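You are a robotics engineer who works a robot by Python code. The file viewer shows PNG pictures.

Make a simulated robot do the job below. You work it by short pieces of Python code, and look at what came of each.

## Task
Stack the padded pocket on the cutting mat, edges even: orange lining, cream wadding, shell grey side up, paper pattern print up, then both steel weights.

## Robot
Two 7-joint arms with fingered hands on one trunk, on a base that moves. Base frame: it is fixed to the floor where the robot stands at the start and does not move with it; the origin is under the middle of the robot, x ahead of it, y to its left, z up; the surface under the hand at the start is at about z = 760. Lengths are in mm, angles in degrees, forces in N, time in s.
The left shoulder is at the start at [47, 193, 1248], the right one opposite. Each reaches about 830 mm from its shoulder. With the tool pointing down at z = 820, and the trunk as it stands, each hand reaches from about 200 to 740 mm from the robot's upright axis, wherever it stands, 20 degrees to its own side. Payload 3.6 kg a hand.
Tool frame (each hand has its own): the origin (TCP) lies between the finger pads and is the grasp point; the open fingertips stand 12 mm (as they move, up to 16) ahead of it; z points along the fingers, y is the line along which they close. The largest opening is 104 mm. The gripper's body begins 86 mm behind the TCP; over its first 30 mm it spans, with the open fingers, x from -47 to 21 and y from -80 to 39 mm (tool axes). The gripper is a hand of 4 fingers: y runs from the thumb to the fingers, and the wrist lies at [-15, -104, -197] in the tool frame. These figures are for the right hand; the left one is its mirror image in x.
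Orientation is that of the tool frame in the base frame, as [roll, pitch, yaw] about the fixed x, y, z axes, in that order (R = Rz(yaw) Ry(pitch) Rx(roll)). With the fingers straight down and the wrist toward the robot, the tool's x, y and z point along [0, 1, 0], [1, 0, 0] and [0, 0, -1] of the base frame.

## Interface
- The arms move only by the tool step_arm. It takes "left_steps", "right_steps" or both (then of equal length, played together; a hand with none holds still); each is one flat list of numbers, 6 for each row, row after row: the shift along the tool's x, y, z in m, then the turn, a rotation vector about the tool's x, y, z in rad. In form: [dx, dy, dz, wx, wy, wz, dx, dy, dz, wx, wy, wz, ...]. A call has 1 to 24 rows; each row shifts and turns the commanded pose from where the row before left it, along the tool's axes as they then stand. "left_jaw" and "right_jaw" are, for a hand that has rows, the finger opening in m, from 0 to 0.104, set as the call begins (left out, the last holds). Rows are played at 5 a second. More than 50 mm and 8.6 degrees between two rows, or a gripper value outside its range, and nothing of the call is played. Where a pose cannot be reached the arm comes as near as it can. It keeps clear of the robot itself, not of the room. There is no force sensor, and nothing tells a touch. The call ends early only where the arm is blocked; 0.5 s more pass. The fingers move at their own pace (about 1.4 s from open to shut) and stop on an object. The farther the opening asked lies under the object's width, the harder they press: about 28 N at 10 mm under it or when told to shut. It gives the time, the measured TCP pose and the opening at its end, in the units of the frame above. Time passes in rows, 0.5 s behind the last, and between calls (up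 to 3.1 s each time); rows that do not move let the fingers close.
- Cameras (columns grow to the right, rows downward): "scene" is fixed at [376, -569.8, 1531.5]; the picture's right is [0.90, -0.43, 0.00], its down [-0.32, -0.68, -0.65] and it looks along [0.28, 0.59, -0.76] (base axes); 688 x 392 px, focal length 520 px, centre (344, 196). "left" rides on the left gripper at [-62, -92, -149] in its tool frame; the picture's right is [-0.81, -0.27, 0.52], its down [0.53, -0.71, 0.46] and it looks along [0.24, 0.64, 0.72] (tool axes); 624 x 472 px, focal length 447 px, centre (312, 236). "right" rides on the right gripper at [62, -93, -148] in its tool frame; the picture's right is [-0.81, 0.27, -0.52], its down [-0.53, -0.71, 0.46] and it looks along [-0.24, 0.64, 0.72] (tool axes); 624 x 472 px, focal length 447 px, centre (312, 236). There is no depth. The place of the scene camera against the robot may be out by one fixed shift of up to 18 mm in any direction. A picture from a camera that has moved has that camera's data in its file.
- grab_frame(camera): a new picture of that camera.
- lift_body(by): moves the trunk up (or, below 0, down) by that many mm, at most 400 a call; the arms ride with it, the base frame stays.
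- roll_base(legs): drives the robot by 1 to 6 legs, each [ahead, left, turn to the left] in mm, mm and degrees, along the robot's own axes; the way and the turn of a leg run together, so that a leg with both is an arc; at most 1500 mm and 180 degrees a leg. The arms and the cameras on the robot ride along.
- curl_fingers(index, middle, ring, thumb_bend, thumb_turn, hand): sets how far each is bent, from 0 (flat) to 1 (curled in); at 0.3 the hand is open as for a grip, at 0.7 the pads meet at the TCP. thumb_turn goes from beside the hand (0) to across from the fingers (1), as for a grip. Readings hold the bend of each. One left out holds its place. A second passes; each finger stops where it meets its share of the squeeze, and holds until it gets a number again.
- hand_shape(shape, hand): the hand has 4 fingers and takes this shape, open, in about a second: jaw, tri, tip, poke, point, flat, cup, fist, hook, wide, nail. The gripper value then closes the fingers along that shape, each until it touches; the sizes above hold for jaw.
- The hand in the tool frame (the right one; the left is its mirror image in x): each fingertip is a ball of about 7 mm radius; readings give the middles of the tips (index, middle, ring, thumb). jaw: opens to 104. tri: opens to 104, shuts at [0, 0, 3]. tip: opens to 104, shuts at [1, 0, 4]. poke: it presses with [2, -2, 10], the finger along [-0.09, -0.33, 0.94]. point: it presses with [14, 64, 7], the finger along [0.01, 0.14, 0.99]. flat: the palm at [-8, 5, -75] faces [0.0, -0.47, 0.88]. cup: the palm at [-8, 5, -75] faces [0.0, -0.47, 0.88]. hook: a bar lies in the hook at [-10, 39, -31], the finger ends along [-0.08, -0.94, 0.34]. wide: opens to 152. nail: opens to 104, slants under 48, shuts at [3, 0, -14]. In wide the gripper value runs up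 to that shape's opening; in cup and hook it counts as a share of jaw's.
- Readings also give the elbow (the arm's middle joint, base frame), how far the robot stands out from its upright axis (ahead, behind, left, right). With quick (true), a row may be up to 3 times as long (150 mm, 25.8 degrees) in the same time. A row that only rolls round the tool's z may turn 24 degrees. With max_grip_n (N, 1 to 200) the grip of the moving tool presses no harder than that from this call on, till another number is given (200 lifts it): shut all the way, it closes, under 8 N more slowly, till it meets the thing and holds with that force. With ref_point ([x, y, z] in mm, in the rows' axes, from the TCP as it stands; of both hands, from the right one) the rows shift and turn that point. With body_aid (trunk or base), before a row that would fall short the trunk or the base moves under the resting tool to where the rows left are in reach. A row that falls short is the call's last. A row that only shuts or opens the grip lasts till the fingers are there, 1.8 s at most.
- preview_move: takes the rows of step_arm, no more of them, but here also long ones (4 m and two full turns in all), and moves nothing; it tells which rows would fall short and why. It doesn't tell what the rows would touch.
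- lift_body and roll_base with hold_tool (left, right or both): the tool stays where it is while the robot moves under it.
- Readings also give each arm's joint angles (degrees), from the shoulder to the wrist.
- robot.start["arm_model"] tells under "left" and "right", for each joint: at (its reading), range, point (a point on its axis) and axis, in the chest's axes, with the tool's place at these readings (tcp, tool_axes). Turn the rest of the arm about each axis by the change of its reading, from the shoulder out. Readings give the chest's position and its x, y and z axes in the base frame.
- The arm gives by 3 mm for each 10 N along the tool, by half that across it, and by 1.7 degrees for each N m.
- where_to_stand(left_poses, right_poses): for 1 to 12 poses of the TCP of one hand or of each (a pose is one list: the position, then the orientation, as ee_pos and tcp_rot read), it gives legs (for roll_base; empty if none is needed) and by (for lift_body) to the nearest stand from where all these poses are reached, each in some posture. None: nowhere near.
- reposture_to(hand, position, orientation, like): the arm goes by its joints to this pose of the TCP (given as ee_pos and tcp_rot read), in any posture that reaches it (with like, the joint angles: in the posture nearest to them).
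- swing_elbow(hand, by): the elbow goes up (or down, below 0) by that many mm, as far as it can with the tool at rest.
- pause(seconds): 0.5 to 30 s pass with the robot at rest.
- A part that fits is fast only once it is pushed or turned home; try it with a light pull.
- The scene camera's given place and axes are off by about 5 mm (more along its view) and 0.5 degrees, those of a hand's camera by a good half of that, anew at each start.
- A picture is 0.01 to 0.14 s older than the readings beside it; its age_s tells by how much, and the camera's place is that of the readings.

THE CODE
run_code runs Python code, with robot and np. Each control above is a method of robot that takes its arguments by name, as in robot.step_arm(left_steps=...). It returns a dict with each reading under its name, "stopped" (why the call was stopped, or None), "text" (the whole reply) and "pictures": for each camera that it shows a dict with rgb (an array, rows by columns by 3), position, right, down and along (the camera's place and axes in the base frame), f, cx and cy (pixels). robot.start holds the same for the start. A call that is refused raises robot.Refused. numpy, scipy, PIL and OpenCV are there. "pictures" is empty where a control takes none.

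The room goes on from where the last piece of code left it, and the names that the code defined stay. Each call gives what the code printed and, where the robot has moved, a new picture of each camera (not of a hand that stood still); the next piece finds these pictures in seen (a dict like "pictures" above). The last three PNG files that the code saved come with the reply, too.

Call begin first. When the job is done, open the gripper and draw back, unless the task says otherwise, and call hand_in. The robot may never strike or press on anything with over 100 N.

Request:
begin()

```text
The code runs in /workdir/runs/start0.
t: 0.0
left_ee_pos: [564.0, 189.9, 1033.6]
left_tcp_rot: [180.0, 0.1, 90.0]
left_opening: 103.8
left_shape: jaw
left_bend: [0.3, 0.3, 0.3, 0.3, 0.97]
left_fingertips: [[-6.4, 58.1, 2.9], [11.0, 59.2, 4.5], [27.6, 59.7, 0.7], [0.3, -59.4, 1.9]]
left_joint angles: [65.8, 32.6, -29.7, 104.8, 32.8, -95.1, 32.9]
left_elbow: [259.6, 348.6, 1076.7]
right_ee_pos: [404.0, -235.5, 1060.7]
right_tcp_rot: [-179.9, -0.1, 89.9]
right_opening: 103.7
right_shape: jaw
right_bend: [0.3, 0.3, 0.3, 0.3, 0.97]
right_fingertips: [[6.8, 58.0, 3.3], [-11.1, 60.0, 3.8], [-28.0, 59.0, -0.2], [0.5, -58.9, 2.6]]
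right_joint angles: [64.7, 71.8, -37.8, 140.7, -124.1, 86.7, -121.0]
right_elbow: [144.2, -481.9, 1183.7]
trunk travel left (down, up): [-474.0, 62.0]
robot x, y, heading: [0.1, 0.3, 0.1]
stands out: [640.0, 260.0, 425.0, 555.0]
chest position: [28.6, 0.2, 1253.8]
chest axes: [[0.9404, 0.0, -0.3401], [0.0, 1.0, 0.0], [0.3401, 0.0, 0.9404]]
at 0 s; pictures: scene, right, left
```

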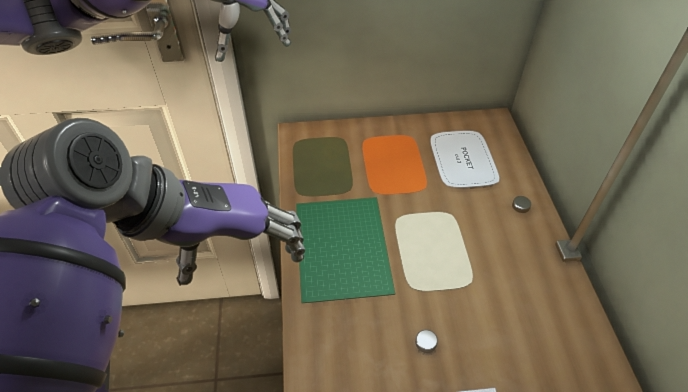

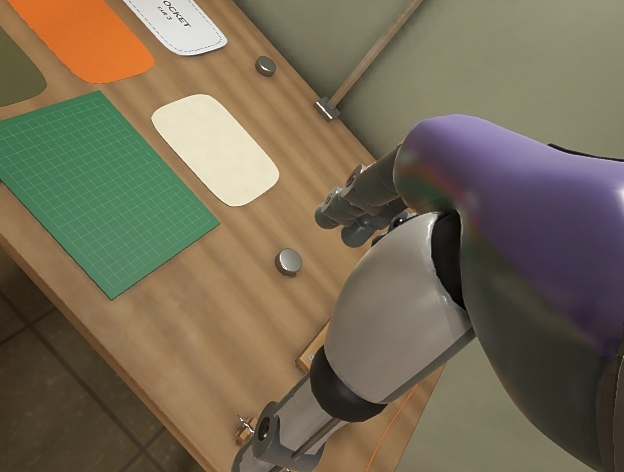

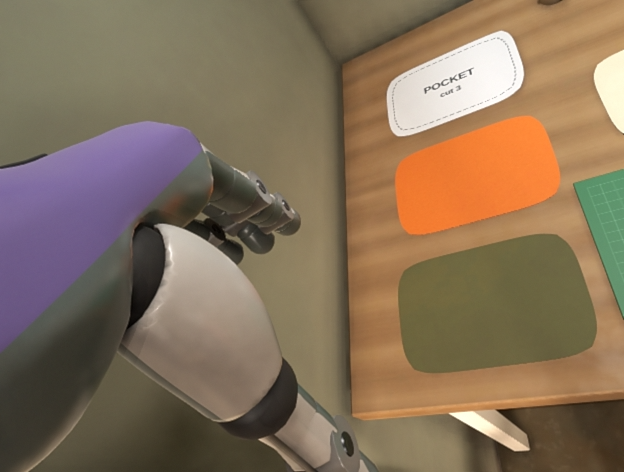

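```python
import numpy as np, cv2
from PIL import Image
print(robot.start.keys())
P=robot.start['pictures']
for k,v in P.items():
    print(k,{a:(b if a!='rgb' else b.shape) for a,b in v.items()})
def ray(p,u,v):
    d=np.array(p['along'])+np.array(p['right'])*(u-p['cx'])/p['f']+np.array(p['down'])*(v-p['cy'])/p['f']
    return np.array(p['position'],float),d
def onz(p,u,v,z=760):
    o,d=ray(p,u,v); return o+d*(z-o[2])/d[2]
def proj(p,X):
    X=np.array(X,float)-np.array(p['position'])
    z=X@np.array(p['along'])
    return np.stack([p['cx']+p['f']*(X@np.array(p['right']))/z,p['cy']+p['f']*(X@np.array(p['down']))/z],-1)
def ortho(p,x0,x1,y0,y1,z=760,s=1.5,grid=50):
    # image: up = +x, left = +y
    xs=np.arange(x1,x0,-1/s); ys=np.arange(y1,y0,-1/s)
    X,Y=np.meshgrid(xs,ys,indexing='ij')
    pts=np.stack([X,Y,np.full_like(X,z)],-1)
    uv=proj(p,pts).astype(np.float32)
    im=cv2.remap(np.ascontiguousarray(p['rgb']),uv[...,0],uv[...,1],cv2.INTER_CUBIC)
    if grid:
        for x in range(int(np.ceil(x0/grid))*grid,int(x1)+1,grid):
            r=int((x1-x)*s); cv2.line(im,(0,r),(12,r),(255,255,0),1); cv2.putText(im,str(x),(14,r+4),0,0.4,(255,255,0),1)
        for y in range(int(np.ceil(y0/grid))*grid,int(y1)+1,grid):
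            c=int((y1-y)*s); cv2.line(im,(c,0),(c,12),(255,255,0),1); cv2.putText(im,str(y),(c-12,24),0,0.4,(255,255,0),1)
    return im
def save(im,n): Image.fromarray(im).save(n)
for k in P: save(ortho(P[k],300,1100,-500,500,s=1.0),f'o_{k}.png')
print(robot.start['arm_model'])
```

```text
dict_keys(['stopped', 'text', 't', 'left_ee_pos', 'left_tcp_rot', 'left_opening', 'left_shape', 'left_bend', 'left_fingertips', 'left_joint angles', 'left_elbow', 'right_ee_pos', 'right_tcp_rot', 'right_opening', 'right_shape', 'right_bend', 'right_fingertips', 'right_joint angles', 'right_elbow', 'trunk travel left (down, up)', 'robot x, y, heading', 'stands out', 'chest position', 'chest axes', 'pictures', 'arm_model'])
scene {'position': array([ 376. , -569.8, 1531.5]), 'right': array([ 0.9037, -0.4281,  0.    ]), 'down': array([-0.3237, -0.6834, -0.6544]), 'along': array([ 0.2801,  0.5914, -0.7562]), 'f': 520.0, 'cx': 344.0, 'cy': 196.0, 'age_s': 0.098, 'rgb': (392, 688, 3)}
right {'position': array([ 310.4, -172.8, 1208.8]), 'right': array([ 0.2744, -0.8097,  0.5187]), 'down': array([-0.7125, -0.5335, -0.4558]), 'along': array([ 0.6458, -0.2444, -0.7233]), 'f': 446.7, 'cx': 312.0, 'cy': 236.0, 'age_s': 0.023, 'rgb': (472, 624, 3)}
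left {'position': array([ 471. ,  127.8, 1182.2]), 'right': array([-0.2742, -0.812 , -0.5152]), 'down': array([-0.7139,  0.5309, -0.4567]), 'along': array([ 0.6444,  0.2426, -0.7253]), 'f': 446.7, 'cx': 312.0, 'cy': 236.0, 'age_s': 0.025, 'rgb': (472, 624, 3)}
{'left': {'at': [65.8, 32.58, -29.65, 104.83, 32.76, -95.11, 32.9], 'range': [[-66.0, 170.0], [-23.0, 147.0], [-147.0, 147.0], [2.0, 144.0], [-164.0, 164.0], [-115.0, 115.0], [-172.0, 172.0]], 'point': [[20.0, 124.6, 0.0], [20.0, 192.6, 0.0], [91.9, 243.0, -32.3], [277.3, 348.4, -87.9], [338.7, 310.7, -23.5], [413.6, 204.8, 123.2], [459.7, 204.8, 93.2]], 'axis': [[0.0, -1.0, 0.0], [0.41, 0.0, 0.9121], [-0.7686, -0.5384, 0.3455], [0.2239, -0.7323, -0.6431], [-0.3826, 0.5408, -0.7491], [-0.2966, -0.8398, -0.4547], [-0.8374, -0.0001, 0.5465]], 'slides': [False, False, False, False, False, False, False], 'tcp': [578.9, 189.8, -26.8], 'tool_axes': [[-0.0002, 1.0, -0.0001], [0.9405, 0.0003, 0.3399], [0.3399, 0.0, -0.9405]]}, 'right': {'at': [64.68, 71.77, -37.76, 140.66, -124.08, 86.71, -120.95], 'range': [[-66.0, 170.0], [-23.0, 147.0], [-147.0, 147.0], [2.0, 144.0], [-164.0, 164.0], [-115.0, 115.0], [-172.0, 172.0]], 'point': [[20.0, -124.6, 0.0], [20.0, -192.6, 0.0], [46.5, -281.5, -12.5], [133.4, -483.4, -28.2], [188.4, -417.7, 16.6], [252.8, -250.1, 94.7], [298.9, -250.1, 64.7]], 'axis': [[0.0, -1.0, 0.0], [-0.4277, 0.0, -0.9039], [0.2828, -0.9498, -0.1338], [-0.4169, -0.2474, 0.8747], [0.3289, 0.856, 0.3988], [-0.4682, 0.5146, -0.7183], [0.8376, -0.0003, -0.5462]], 'slides': [False, False, False, False, False, False, False], 'tcp': [418.2, -235.1, -55.2], 'tool_axes': [[0.0004, 1.0, 0.0001], [0.9403, -0.0004, 0.3402], [0.3402, 0.0, -0.9403]]}}
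at 0 s; pictures: o_scene.png, o_right.png, o_left.png
```

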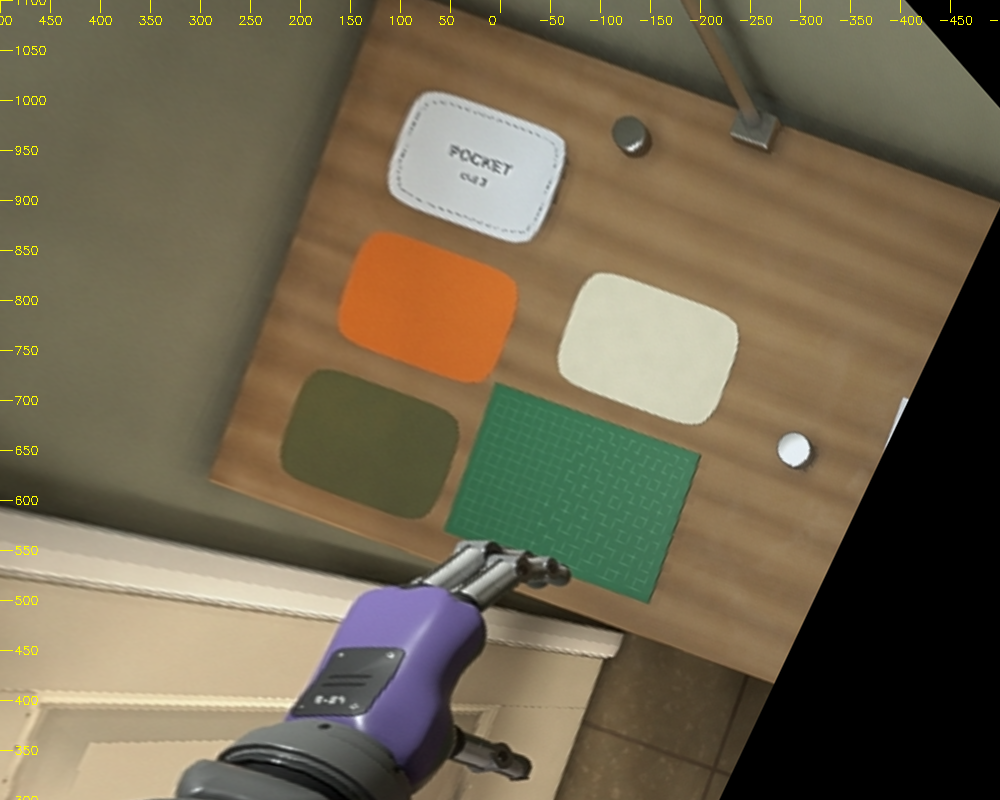

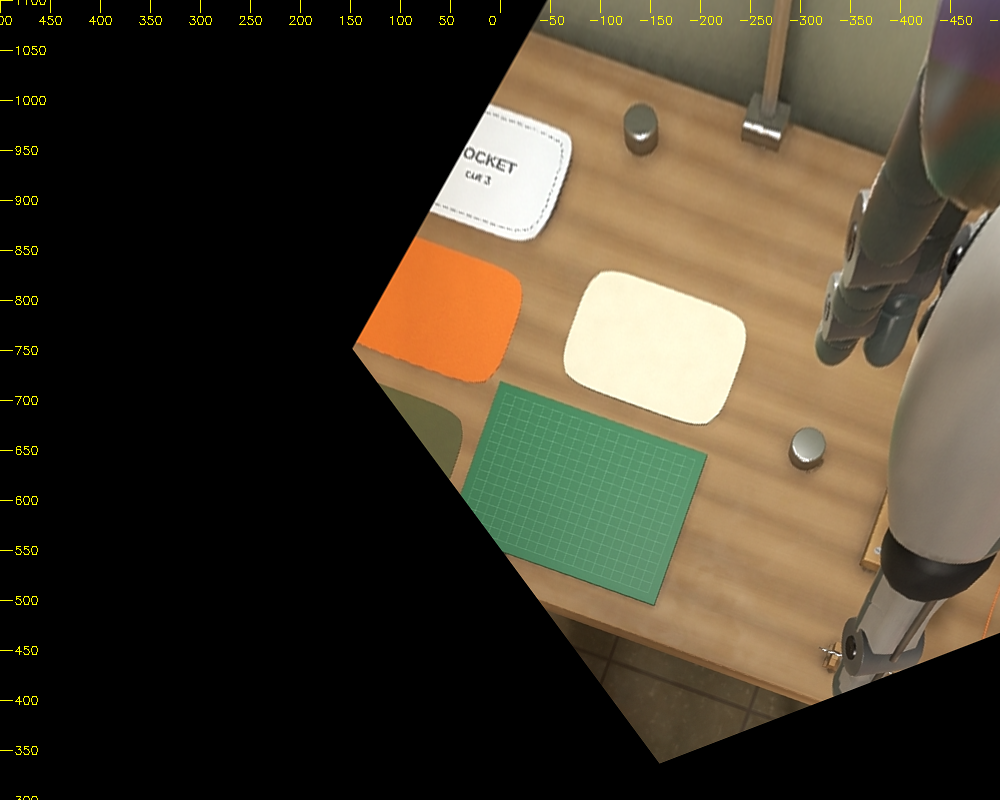

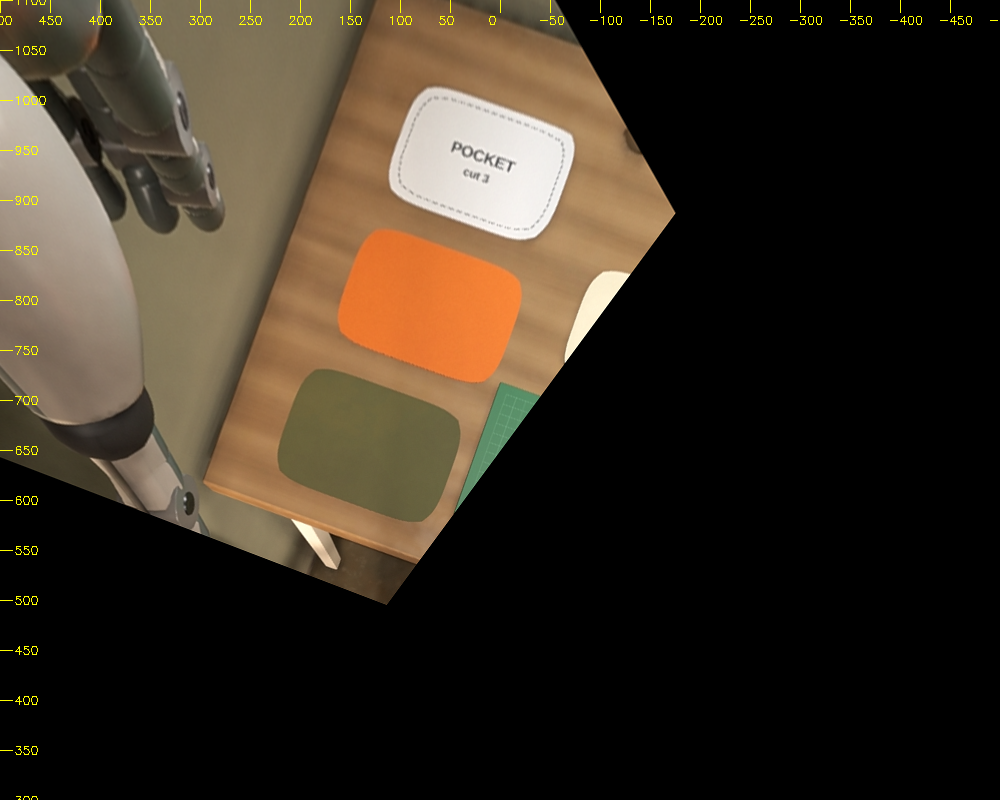

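```python
def crop(p,x0,y0,x1,y1,s=4):
    im=p['rgb'][y0:y1,x0:x1]
    return cv2.resize(im,None,fx=s,fy=s,interpolation=cv2.INTER_CUBIC)
save(crop(P['scene'],260,90,600,392,3.5),'a.png')
save(crop(P['right'],0,0,360,320,3),'b.png')
save(crop(P['left'],330,0,624,472,2.5),'c.png')
```

```text
at 0 s; pictures: a.png, b.png, c.png
```

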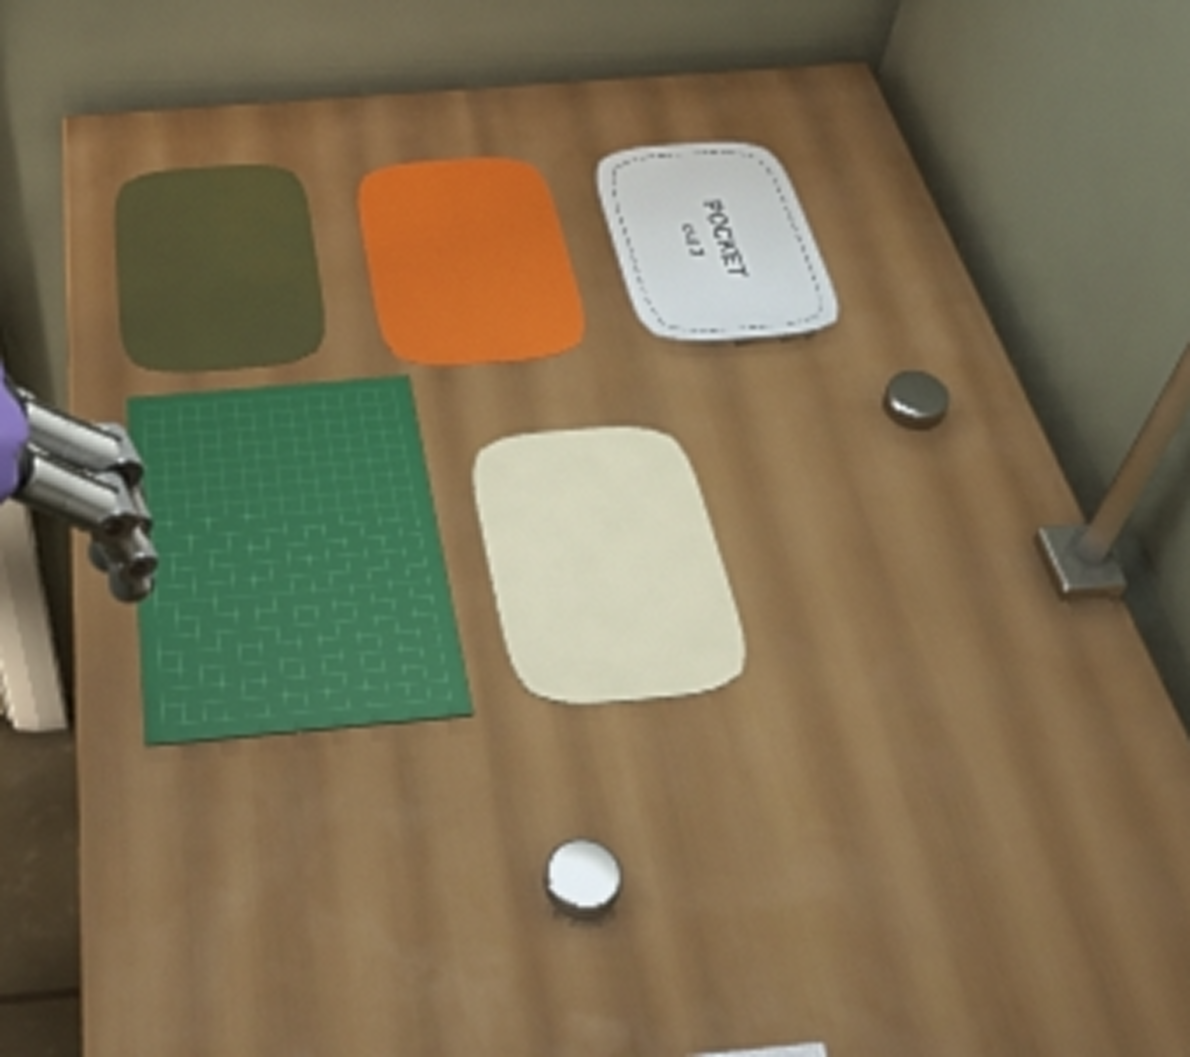

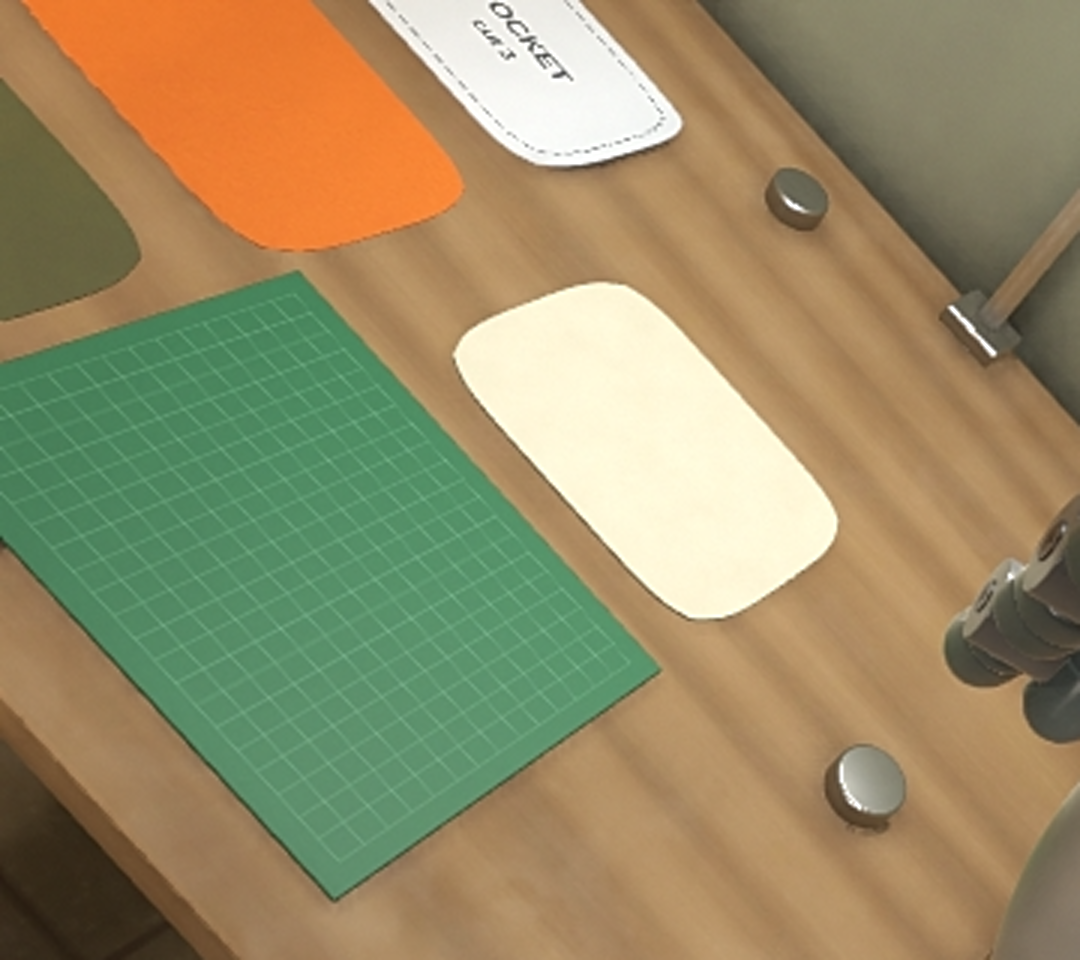

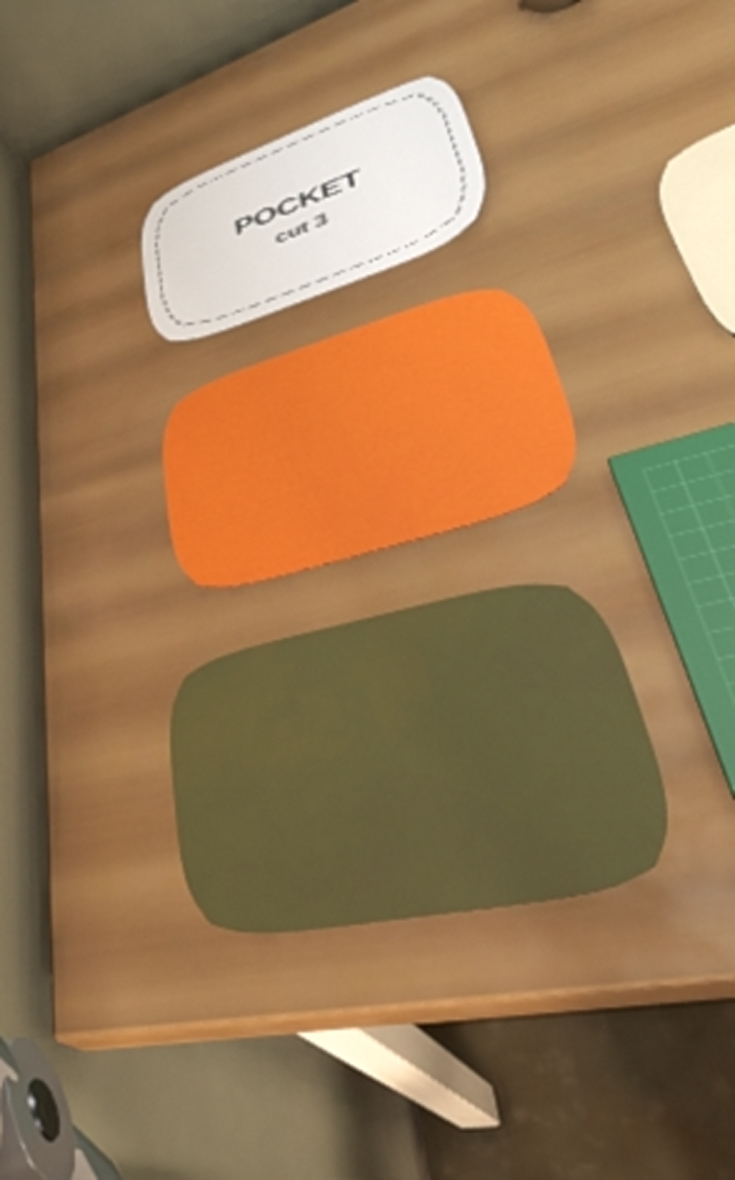

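```python
from scipy.spatial.transform import Rotation as Rot, Slerp
TH=np.radians(-20.0)
def Rz(a): return Rot.from_euler('z',a,degrees=True).as_matrix()
def Ry(a): return Rot.from_euler('y',a,degrees=True).as_matrix()
def Rx(a): return Rot.from_euler('x',a,degrees=True).as_matrix()
RT=Rz(-20.0)   # table frame -> base frame
def T2B(p): return RT@np.array(p,float)
def B2T(p): return RT.T@np.array(p,float)
def rpy2R(r): return Rot.from_euler('xyz',r,degrees=True).as_matrix()
def R2rpy(R): return Rot.from_matrix(R).as_euler('xyz',degrees=True)
RD=np.array([[0,1,0],[1,0,0],[0,0,-1.]]).T
S={'r':robot.start}
def upd(r):
    S['r']=r
    if r.get('stopped'): print('STOPPED:',r['stopped'])
    return r
def pose(h):
    r=S['r']; return B2T(r[h+'_ee_pos']), RT.T@rpy2R(r[h+'_tcp_rot'])
CMD={h:pose(h) for h in ('left','right')}
def sync(h=None):
    for k in ([h] if h else ['left','right']): CMD[k]=pose(k)
def interp(p0,R0,p1,R1,mm=30,deg=6,n=None):
    p1=np.array(p1,float)
    rv=Rot.from_matrix(R0.T@R1).as_rotvec()
    if n is None: n=int(max(1,np.ceil(np.linalg.norm(p1-p0)/mm-1e-6),np.ceil(np.degrees(np.linalg.norm(rv))/deg-1e-6)))
    return [(p0+(p1-p0)*i/n,R0@Rot.from_rotvec(rv*i/n).as_matrix()) for i in range(1,n+1)]
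def rows(start,path):
    p,R=start; out=[]
    for q,Q in path:
        out+=list(R.T@(q-p)/1000)+list(Rot.from_matrix(R.T@Q).as_rotvec()); p,R=q,Q
    return [float(x) for x in out]
def status():
    r=S['r']
    for h in ('left','right'):
        p,R=pose(h); e=p-CMD[h][0]
        ang=np.degrees(np.linalg.norm(Rot.from_matrix(R.T@CMD[h][1]).as_rotvec()))
        print(h,'p',p.round(1),'err',e.round(1),'ang %.1f'%ang,'open',r[h+'_opening'],'elbow',B2T(r[h+'_elbow']).round(0),'q',r[h+'_joint angles'])
    print('t',r['t'],'base',r['robot x, y, heading'],'out',r['stands out'],'chest',B2T(r['chest position']).round(0),'trunk',r['trunk travel left (down, up)'])
def play(paths,jaw={},**kw):
    n=max(len(v) for v in paths.values())
    paths={h:list(v)+[v[-1]]*(n-len(v)) for h,v in paths.items()}
    for i in range(0,n,24):
        a={}
        for h,v in paths.items():
            a[h+'_steps']=rows(CMD[h],v[i:i+24])
            if h in jaw and jaw[h] is not None and i==0: a[h+'_jaw']=jaw[h]/1000
        r=upd(robot.step_arm(**a,**kw))
        for h,v in paths.items(): CMD[h]=v[i:i+24][-1]
        if r.get('stopped'):
            print(r['text'][:600]); sync(); return r
    return r
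def move(h,p=None,R=None,mm=30,deg=6,jaw=None,n=None,**kw):
    p0,R0=CMD[h]
    return play({h:interp(p0,R0,p0 if p is None else p,R0 if R is None else R,mm,deg,n)},{h:jaw},**kw)
def prev(h,wps):
    path=[(np.array(p,float),R) for p,R in wps]
    r=robot.preview_move(**{h+'_steps':rows(CMD[h],path)})
    print(r['text'])
def camT(p):
    q=dict(p)
    for k in ('position','right','down','along'): q[k]=B2T(p[k])
    return q
def grab(c): return camT(robot.grab_frame(camera=c)['pictures'][c])
status()
p,R=CMD['right']
prev('right',[(p+[0,0,40],Rz(-45)@R)])
```

```text
left p [ 465.   371.3 1033.6] err [0. 0. 0.] ang 0.0 open 103.8 elbow [ 125.  416. 1077.] q [65.8, 32.6, -29.7, 104.8, 32.8, -95.1, 32.9]
right p [ 460.2  -83.1 1060.7] err [0. 0. 0.] ang 0.0 open 103.7 elbow [ 300. -404. 1184.] q [64.7, 71.8, -37.8, 140.7, -124.1, 86.7, -121.0]
t 0.0 base [0.1, 0.3, 0.1] out [640.0, 260.0, 425.0, 555.0] chest [  27.   10. 1254.] trunk [-474.0, 62.0]
every row is in reach
right fingertips at the last pose, as now bent (base frame): [[448.0, -272.0, 1098.0], [437.0, -285.0, 1096.0], [425.0, -297.0, 1100.0], [361.0, -193.0, 1098.0]]
at 0 s; pictures: scene
```

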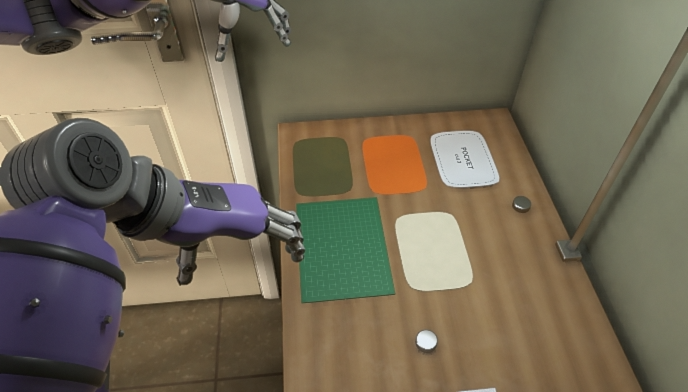

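```python
r=upd(robot.roll_base(legs=[[0,0,-20]])); sync(); status()
```

```text
left p [ 565.1  186.1 1032.5] err [0. 0. 0.] ang 0.0 open 103.8 elbow [ 262.  345. 1077.] q [65.8, 32.6, -29.7, 104.8, 32.7, -95.1, 32.9]
right p [ 401.2 -236.3 1059.7] err [0. 0. 0.] ang 0.0 open 103.7 elbow [ 142. -483. 1182.] q [64.7, 71.8, -37.7, 140.7, -124.1, 86.7, -120.9]
t 1.6 base [-2.2, -1.6, -20.1] out [640.0, 260.0, 425.0, 555.0] chest [ 2.900e+01 -1.000e+00  1.255e+03] trunk [-474.0, 62.0]
at 2 s; pictures: scene, right, left
```

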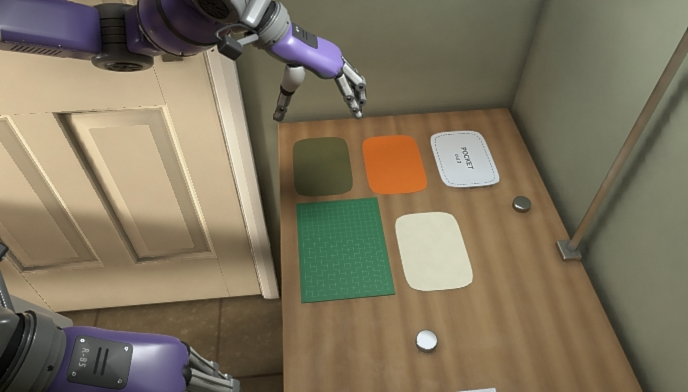

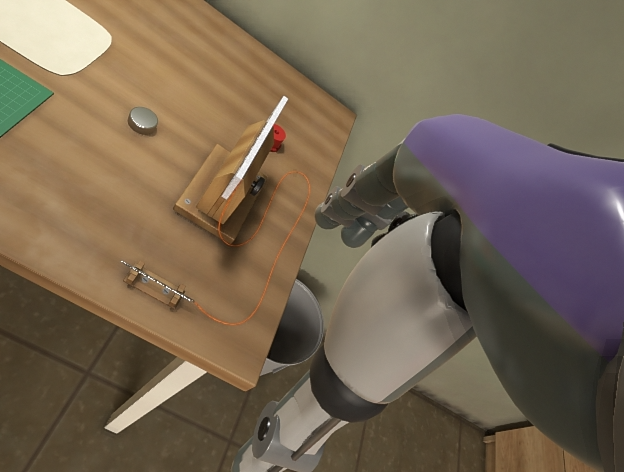

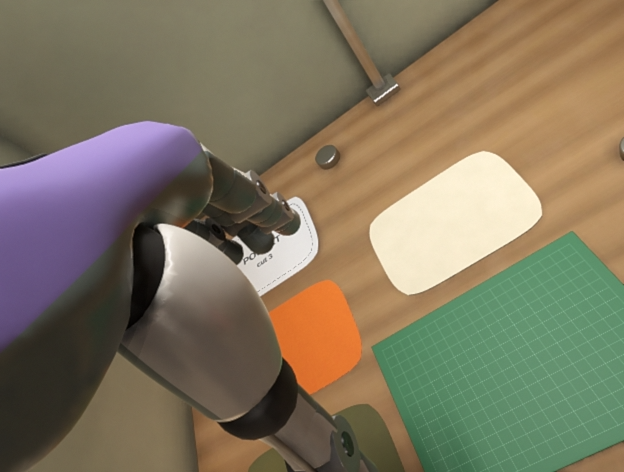

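```python
C={k:camT(v) for k,v in seen.items()}
C0={k:camT(v) for k,v in P.items()}
for k in C: save(ortho(C[k],430,1030,-450,550,s=1.1),f'o_{k}.png')
```

```text
at 2 s; pictures: o_scene.png, o_right.png, o_left.png
```

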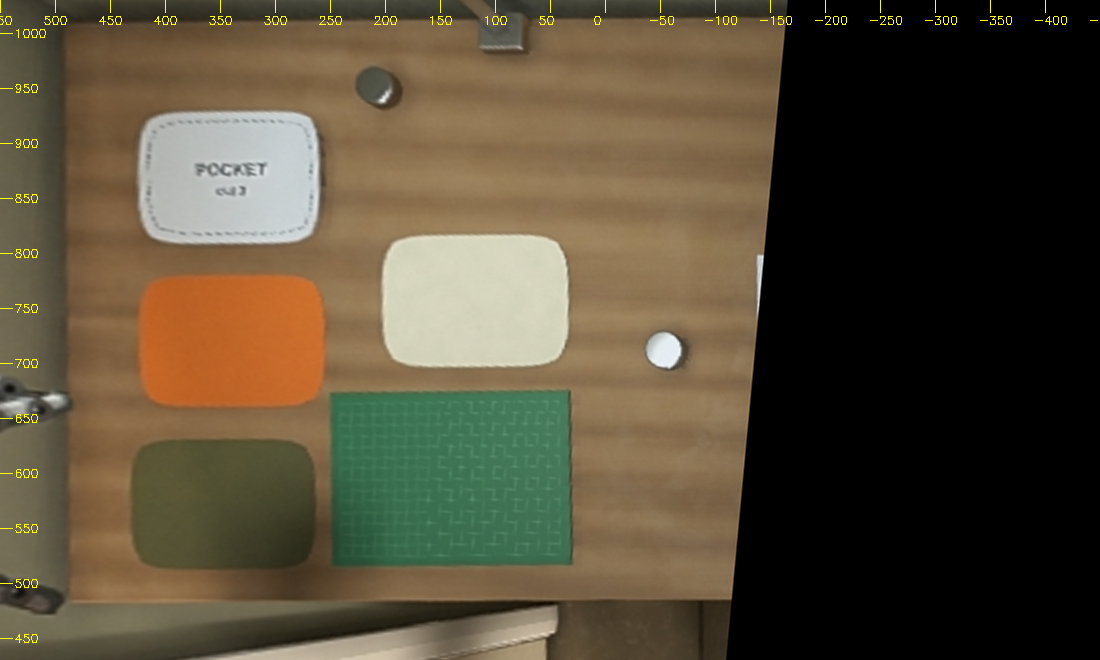

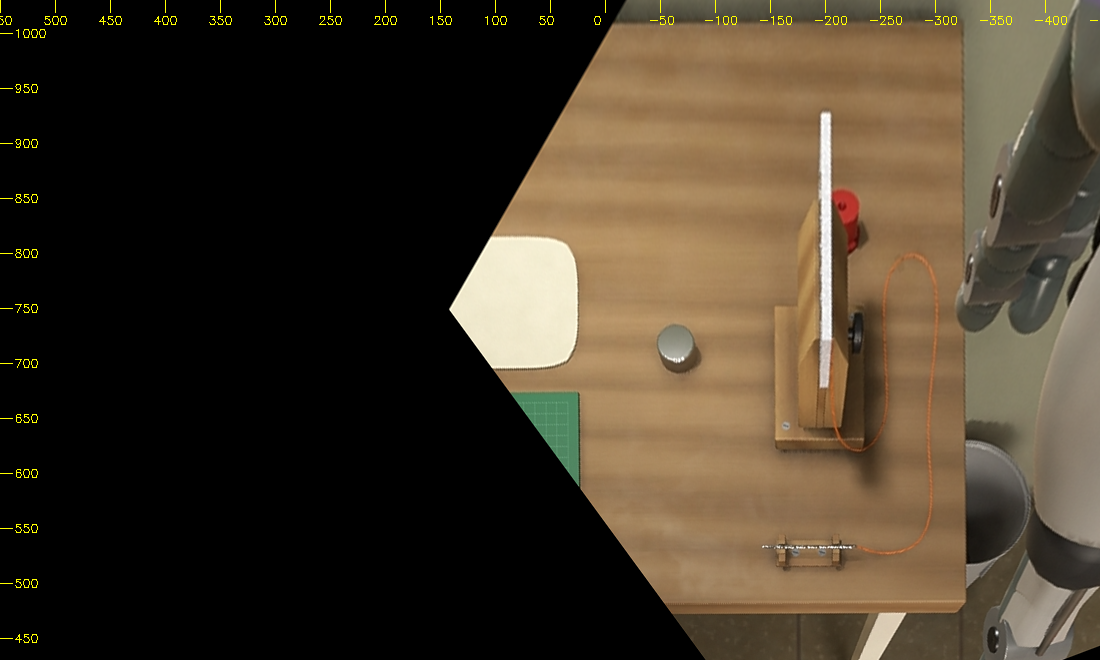

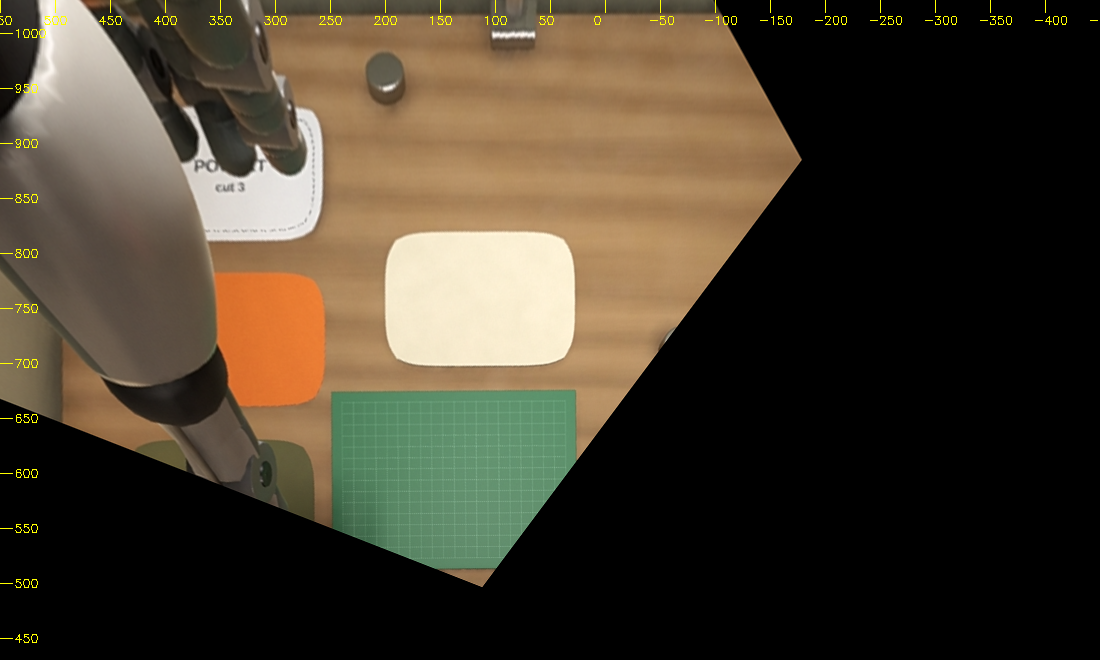

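```python
print('door foot',onz(C['scene'],275,298,0),onz(C['scene'],100,308,0))
VIEWS=[('left',C0['left']),('right',C0['right']),('left',C['left']),('right',C['right'])]
prev('left',[([500,150,1030],Ry(35)@RD)])
print(robot.where_to_stand(left_poses=[list(T2B([950,197,775]))+list(R2rpy(RT@RD)),list(T2B([540,137,775]))+list(R2rpy(RT@RD))])['text'])
```

```text
door foot [401.05676818 486.92188073   0.        ] [-171.1717412   503.21080051    0.        ]
every row is in reach
left fingertips at the last pose, as now bent (base frame): [[562.0, -51.0, 994.0], [568.0, -35.0, 993.0], [577.0, -20.0, 996.0], [475.0, -13.0, 1063.0]]
legs: [[375.0, 0.0, 0.0]]
by: 0.0
at 2 s; pictures: scene
```

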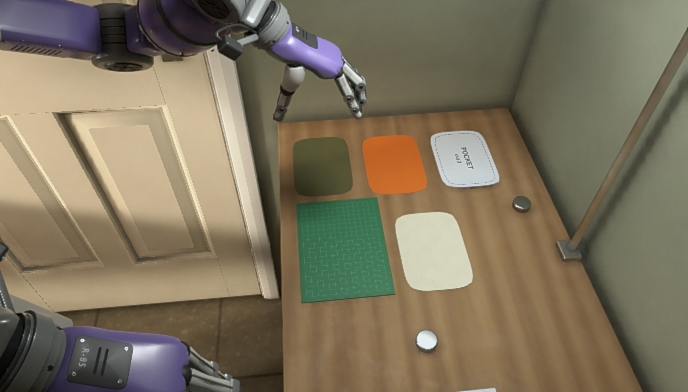

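```python
r=move('left',[500,150,1030],Ry(35)@RD); status()
```

```text
left p [ 499.6  150.  1030.3] err [-0.4  0.   0.3] ang 0.3 open 104.0 elbow [ 312.  321. 1138.] q [83.3, 28.6, -45.7, 85.4, 60.3, -114.6, 40.6]
right p [ 401.1 -236.5 1059.9] err [-0.2 -0.2  0.2] ang 0.0 open 103.7 elbow [ 142. -483. 1182.] q [64.7, 71.8, -37.7, 140.7, -124.1, 86.7, -121.0]
t 3.4 base [-2.2, -1.6, -20.1] out [586.0, 260.0, 402.0, 555.0] chest [ 2.900e+01 -1.000e+00  1.255e+03] trunk [-474.0, 62.0]
at 3 s; pictures: scene, left
```

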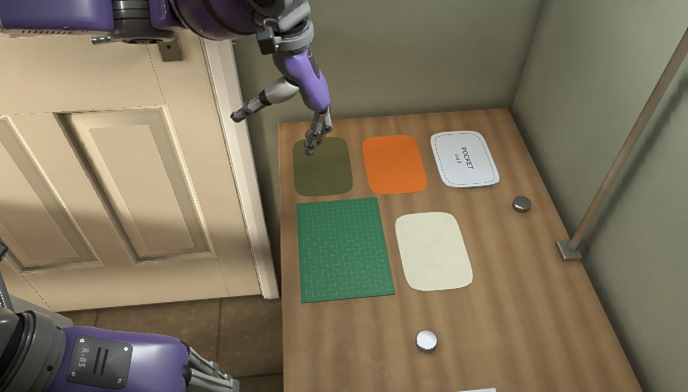

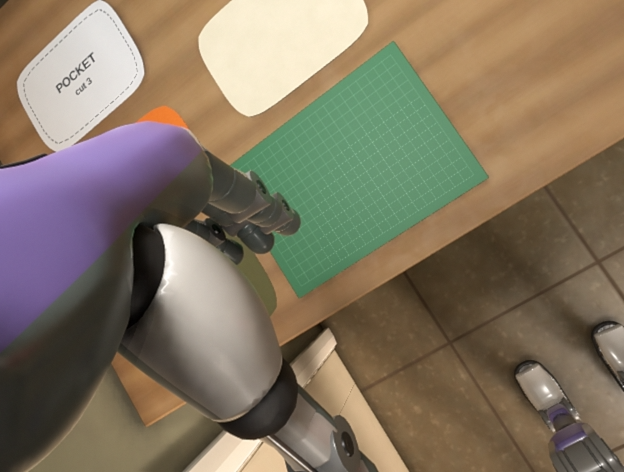

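```python
c=camT(seen['left']); VIEWS.append(('left',c))
print('toe',onz(c,530,362,20),onz(c,605,322,20))
def onv(p,u,v,vv):
    o,d=ray(p,u,v); return o+d*(vv-o[1])/d[1]
print('plate',onv(C0['scene'],165,35,505),'handle',onv(C0['scene'],95,40,445),onv(C0['scene'],158,35,445))
for k in ('left','right'):
    print(k)
    for b in ([230,-60],):
        pass
print(S['r']['text'])
save(crop(P['scene'],60,0,300,140,4),'a.png')
```

```text
toe [85.68862169 86.77746253 20.        ] [  90.64767912 -106.24469474   20.        ]
plate [289.61792676 505.         980.86370957] handle [ 183.57571026  445.         1014.24353145] [ 294.52670765  445.         1017.79927983]
left
right
t: 3.4
left_ee_pos: [520.8, -29.9, 1030.3]
left_tcp_rot: [-144.8, 0.1, 69.8]
left_opening: 104.0
left_shape: jaw
left_bend: [0.3, 0.3, 0.3, 0.3, 0.97]
left_fingertips: [[-6.4, 58.1, 2.9], [11.0, 59.2, 4.5], [27.6, 59.7, 0.7], [0.3, -59.4, 1.9]]
left_joint angles: [83.3, 28.6, -45.7, 85.4, 60.3, -114.6, 40.6]
left_elbow: [403.0, 194.7, 1138.5]
right_ee_pos: [296.0, -359.4, 1059.9]
right_tcp_rot: [180.0, 0.0, 69.6]
right_opening: 103.7
right_shape: jaw
right_bend: [0.3, 0.3, 0.3, 0.3, 0.97]
right_fingertips: [[6.8, 58.0, 3.3], [-11.1, 60.0, 3.8], [-28.0, 59.0, -0.2], [0.5, -58.9, 2.6]]
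right_joint angles: [64.7, 71.8, -37.7, 140.7, -124.1, 86.7, -121.0]
right_elbow: [-31.9, -502.7, 1181.9]
left joints allow a turn about the tool's z of: [90.0, -90.0]
trunk travel left (down, up): [-474.0, 62.0]
robot x, y, heading: [-2.2, -1.6, -20.1]
stands out: [586.0, 260.0, 402.0, 555.0]
chest position: [26.4, -10.9, 1255.1]
chest axes: [[0.8814, -0.3276, -0.3402], [0.3483, 0.9374, -0.0001], [0.3189, -0.1185, 0.9403]]
at 3 s; pictures: a.png
```

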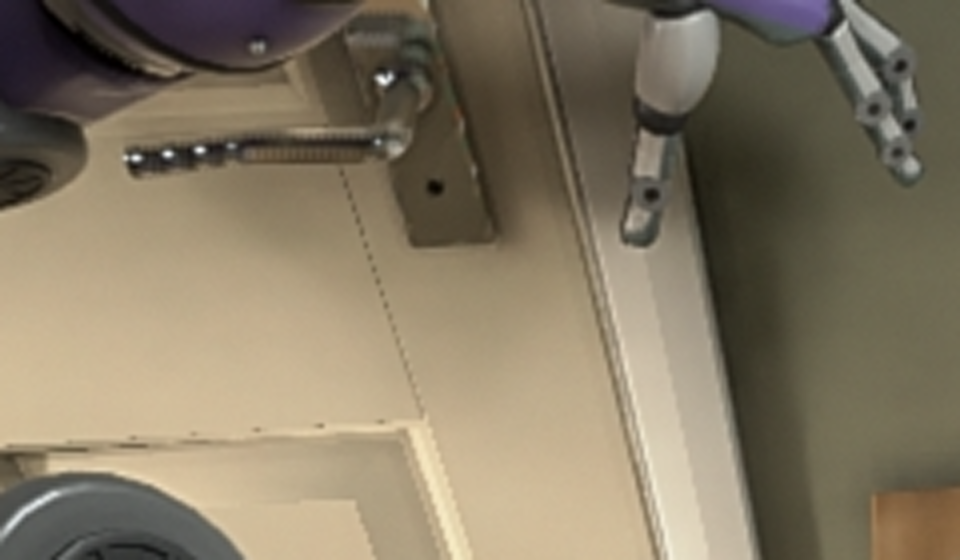

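```python
r=move('left',[450,150,1010],Ry(10)@RD)
r=upd(robot.roll_base(legs=[[240,-40,0]])); sync(); status()
```

```text
left p [ 691.3  107.5 1010. ] err [0. 0. 0.] ang 0.0 open 104.0 elbow [ 489.  367. 1139.] q [76.6, 48.2, -55.5, 123.8, 51.4, -96.6, 61.3]
right p [ 642.8 -281.5 1060.7] err [0. 0. 0.] ang 0.0 open 103.7 elbow [ 382. -526. 1182.] q [64.6, 71.8, -37.8, 140.6, -124.2, 86.7, -120.9]
t 7.1 base [214.7, -124.6, -20.7] out [531.0, 260.0, 483.0, 555.0] chest [ 270.  -42. 1254.] trunk [-474.0, 62.0]
at 7 s; pictures: scene, right, left
```

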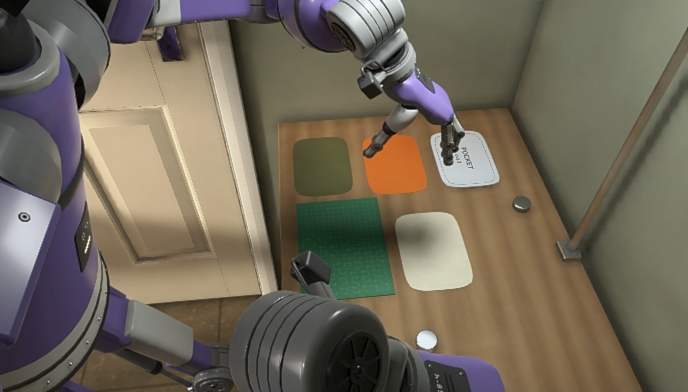

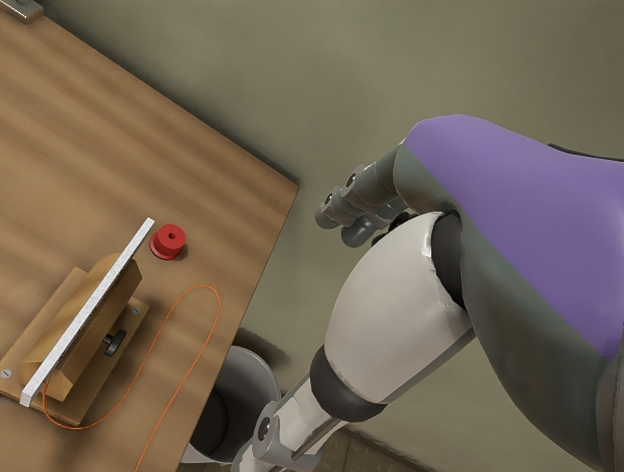

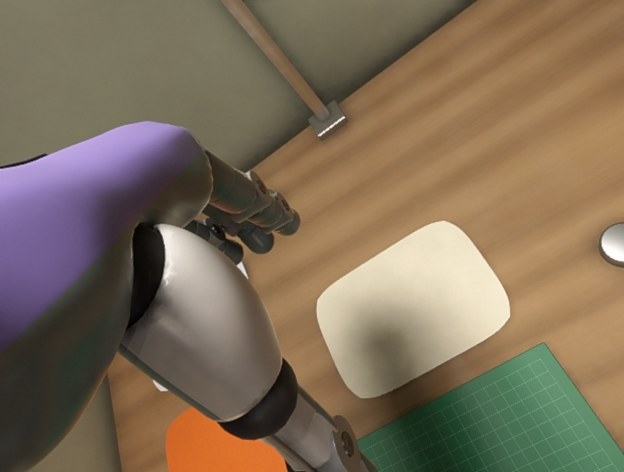

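```python
from scipy.optimize import least_squares
AM=robot.start['arm_model']
def chest():
    r=S['r']; return B2T(r['chest position']), RT.T@np.array(r['chest axes']).T
def fk(h,q,ch=None):
    m=AM[h]; R=np.eye(3); t=np.zeros(3); pts=[]
    for i in range(7):
        a=np.array(m['axis'][i]); a=a/np.linalg.norm(a); p=np.array(m['point'][i])
        pts.append(R@p+t)
        Ri=Rot.from_rotvec(a*np.radians(q[i]-m['at'][i])).as_matrix()
        t=R@(p-Ri@p)+t; R=R@Ri
    cp,cR=ch if ch is not None else chest()
    return cp+cR@(R@np.array(m['tcp'])+t), cR@R@np.array(m['tool_axes']).T, np.array([cp+cR@x for x in pts])
for h in ('left','right'):
    p,R,pts=fk(h,S['r'][h+'_joint angles']); print(p.round(1),pose(h)[0].round(1)); print(pts.round(0))
def ik(h,p,R,q0=None,el=None,wel=0.02,ch=None):
    if q0 is None: q0=S['r'][h+'_joint angles']
    rg=np.array(AM[h]['range']); q0=np.clip(np.array(q0,float),rg[:,0]+2.1,rg[:,1]-2.1)
    def f(q):
        a,B,pts=fk(h,q,ch)
        e=[a-np.array(p),300*Rot.from_matrix(R.T@B).as_rotvec(),0.01*(q-q0)]
        if el is not None: e.append(wel*(pts[3]-np.array(el)))
        return np.concatenate(e)
    s=least_squares(f,q0,bounds=(rg[:,0]+2,rg[:,1]-2))
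    a,B,pts=fk(h,s.x,ch)
    return s.x.round(1),round(float(np.linalg.norm(s.fun[:6])),1),pts[3].round(0),pts[5].round(0)
for p,yaw in (([720,340,775],0),([670,340,775],0),([545,137,775],0),([645,137,775],0),([720,280,775],-90),([720,400,775],-90),([595,200,775],-90),([720,280,775],90),([595,70,775],90),([950,197,775],0)):
    print(p,yaw,ik('left',p,Rz(yaw)@RD,el=[350,200,950]))
r=upd(robot.swing_elbow(hand='left',by=-80)); status()
```

```text
[ 691.1  107.1 1008.8] [ 691.3  107.5 1010. ]
[[ 290.   82. 1247.]
 [ 291.  150. 1247.]
 [ 343.  220. 1213.]
 [ 490.  365. 1137.]
 [ 551.  294. 1159.]
 [ 623.  122. 1221.]
 [ 648.  122. 1172.]]
[ 642.9 -281.  1059.2] [ 642.8 -281.5 1060.7]
[[ 288. -167. 1247.]
 [ 287. -235. 1247.]
 [ 307. -324. 1226.]
 [ 382. -527. 1182.]
 [ 449. -461. 1205.]
 [ 538. -295. 1256.]
 [ 571. -295. 1213.]]
[720, 340, 775] 0 (array([ 28.3,  10.2,  27.9,  88.1,  22.7, -67.6, -29.7]), 0.0, array([362., 218., 949.]), array([616., 355., 972.]))
[670, 340, 775] 0 (array([ 21.9,   5.5,  34.2,  97.7,  23.8, -71.3, -34.4]), 0.0, array([326., 196., 939.]), array([566., 355., 972.]))
[545, 137, 775] 0 (array([ -8.3,  26.4, -15.7, 128.7,  -4.6, -61.1,  32.9]), 0.1, array([183., 283., 984.]), array([441., 152., 972.]))
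[645, 137, 775] 0 (array([  9.1,  15.9, -11. , 115.2,   2.2, -65.6,  18.6]), 0.0, array([263., 231., 945.]), array([541., 152., 972.]))
[720, 280, 775] -90 (array([  53.5,   20.6,   14.6,   47.8,   42.3, -100.7, -111.8]), 0.1, array([ 476.,  265., 1022.]), array([735., 384., 972.]))
[720, 400, 775] -90 (array([  72.3,   37.5,  -31.6,   11.3,   82.3,  -87.6, -129.8]), 22.7, array([ 511.,  326., 1110.]), array([715., 488., 984.]))
[595, 200, 775] -90 (array([  23.5,    9.2,   19.8,   95.1,   45. , -110.3,  -97.8]), 0.0, array([338., 209., 943.]), array([610., 304., 972.]))
[720, 280, 775] 90 (array([ 38.5,  10.3,  -7.8,  79.9, -25.1, -99.5,  90.7]), 0.0, array([417., 201., 965.]), array([705., 176., 972.]))
[595, 70, 775] 90 (array([  19.9,  -10.4,  -24. ,   97.6,  -46.7, -113. ,  101.5]), 0.1, array([317.,  82., 942.]), array([580., -34., 972.]))
[950, 197, 775] 0 (array([ 79.8,  10.4, -53. ,  11.4,  54.6, -28.5,  -1. ]), 17.8, array([ 569.,  181., 1106.]), array([827., 209., 977.]))
left p [ 691.   107.5 1010.2] err [-0.3 -0.   0.2] ang 0.2 open 104.0 elbow [ 479.  313. 1059.] q [59.0, 34.4, -31.8, 123.8, 38.6, -111.0, 46.5]
right p [ 642.5 -281.6 1061. ] err [-0.3 -0.1  0.3] ang 0.0 open 103.7 elbow [ 383. -525. 1184.] q [64.7, 71.8, -37.8, 140.6, -124.1, 86.7, -120.9]
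t 8.1 base [215.0, -124.8, -20.7] out [530.0, 260.0, 431.0, 555.0] chest [ 270.  -42. 1254.] trunk [-474.0, 62.0]
at 8 s; pictures: scene
```

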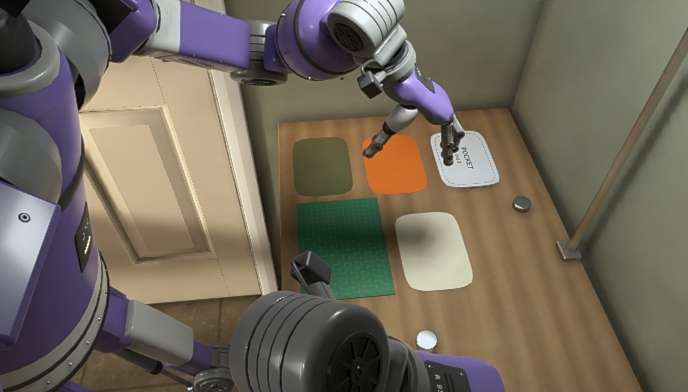

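```python
def gmove(h,p=None,R=None,seg=80,segdeg=20,vmax=345,**kw):
    p0,R0=CMD[h]
    for q,Q in interp(p0,R0,p0 if p is None else p,R0 if R is None else R,seg,segdeg):
        r=move(h,q,Q,**kw)
        if r.get('stopped'): return r
        e=B2T(r['left_elbow'])
        if h=='left' and e[1]>vmax:
            print('elbow far left',e.round(0)); r=upd(robot.swing_elbow(hand='left',by=-50)); e=B2T(r['left_elbow']); print('->',e.round(0))
            if e[1]>vmax+25: raise RuntimeError('elbow')
    return r
def snap(h):
    c=grab(h); c['tcp']=pose(h); return c
gmove('left',[660,170,930],Ry(30)@RD); status()
V2=[('left',snap('left'))]
gmove('left',[600,220,880],Ry(20)@RD); status()
V2.append(('left',snap('left')))
save(V2[0][1]['rgb'],'a.png')
```

```text
elbow far left [ 465.  349. 1087.]
-> [ 458.  314. 1037.]
elbow far left [ 450.  350. 1063.]
-> [ 442.  309. 1023.]
left p [660.1 165.6 932. ] err [ 0.1 -4.4  2. ] ang 0.3 open 104.0 elbow [ 442.  309. 1023.] q [47.7, 32.3, -20.8, 110.6, 41.0, -114.9, 31.9]
right p [ 642.5 -281.6 1061.1] err [-0.3 -0.1  0.4] ang 0.0 open 103.7 elbow [ 381. -527. 1182.] q [64.6, 71.8, -37.8, 140.6, -124.2, 86.7, -121.0]
t 11.5 base [215.0, -124.8, -20.7] out [503.0, 260.0, 425.0, 555.0] chest [ 269.  -41. 1256.] trunk [-474.0, 62.0]
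elbow far left [ 388.  360. 1038.]
-> [378. 293. 987.]
left p [600.7 216.6 879.7] err [ 0.7 -3.4 -0.3] ang 0.2 open 104.0 elbow [318. 328. 990.] q [19.5, 34.8, -2.6, 125.8, 32.8, -101.4, 22.4]
right p [ 642.5 -281.7 1061. ] err [-0.2 -0.2  0.3] ang 0.0 open 103.7 elbow [ 383. -526. 1182.] q [64.7, 71.8, -37.7, 140.7, -124.0, 86.7, -121.0]
t 14.3 base [215.0, -124.8, -20.7] out [479.0, 260.0, 443.0, 556.0] chest [ 270.  -42. 1254.] trunk [-474.0, 62.0]
at 14 s; pictures: scene, left, a.png
```

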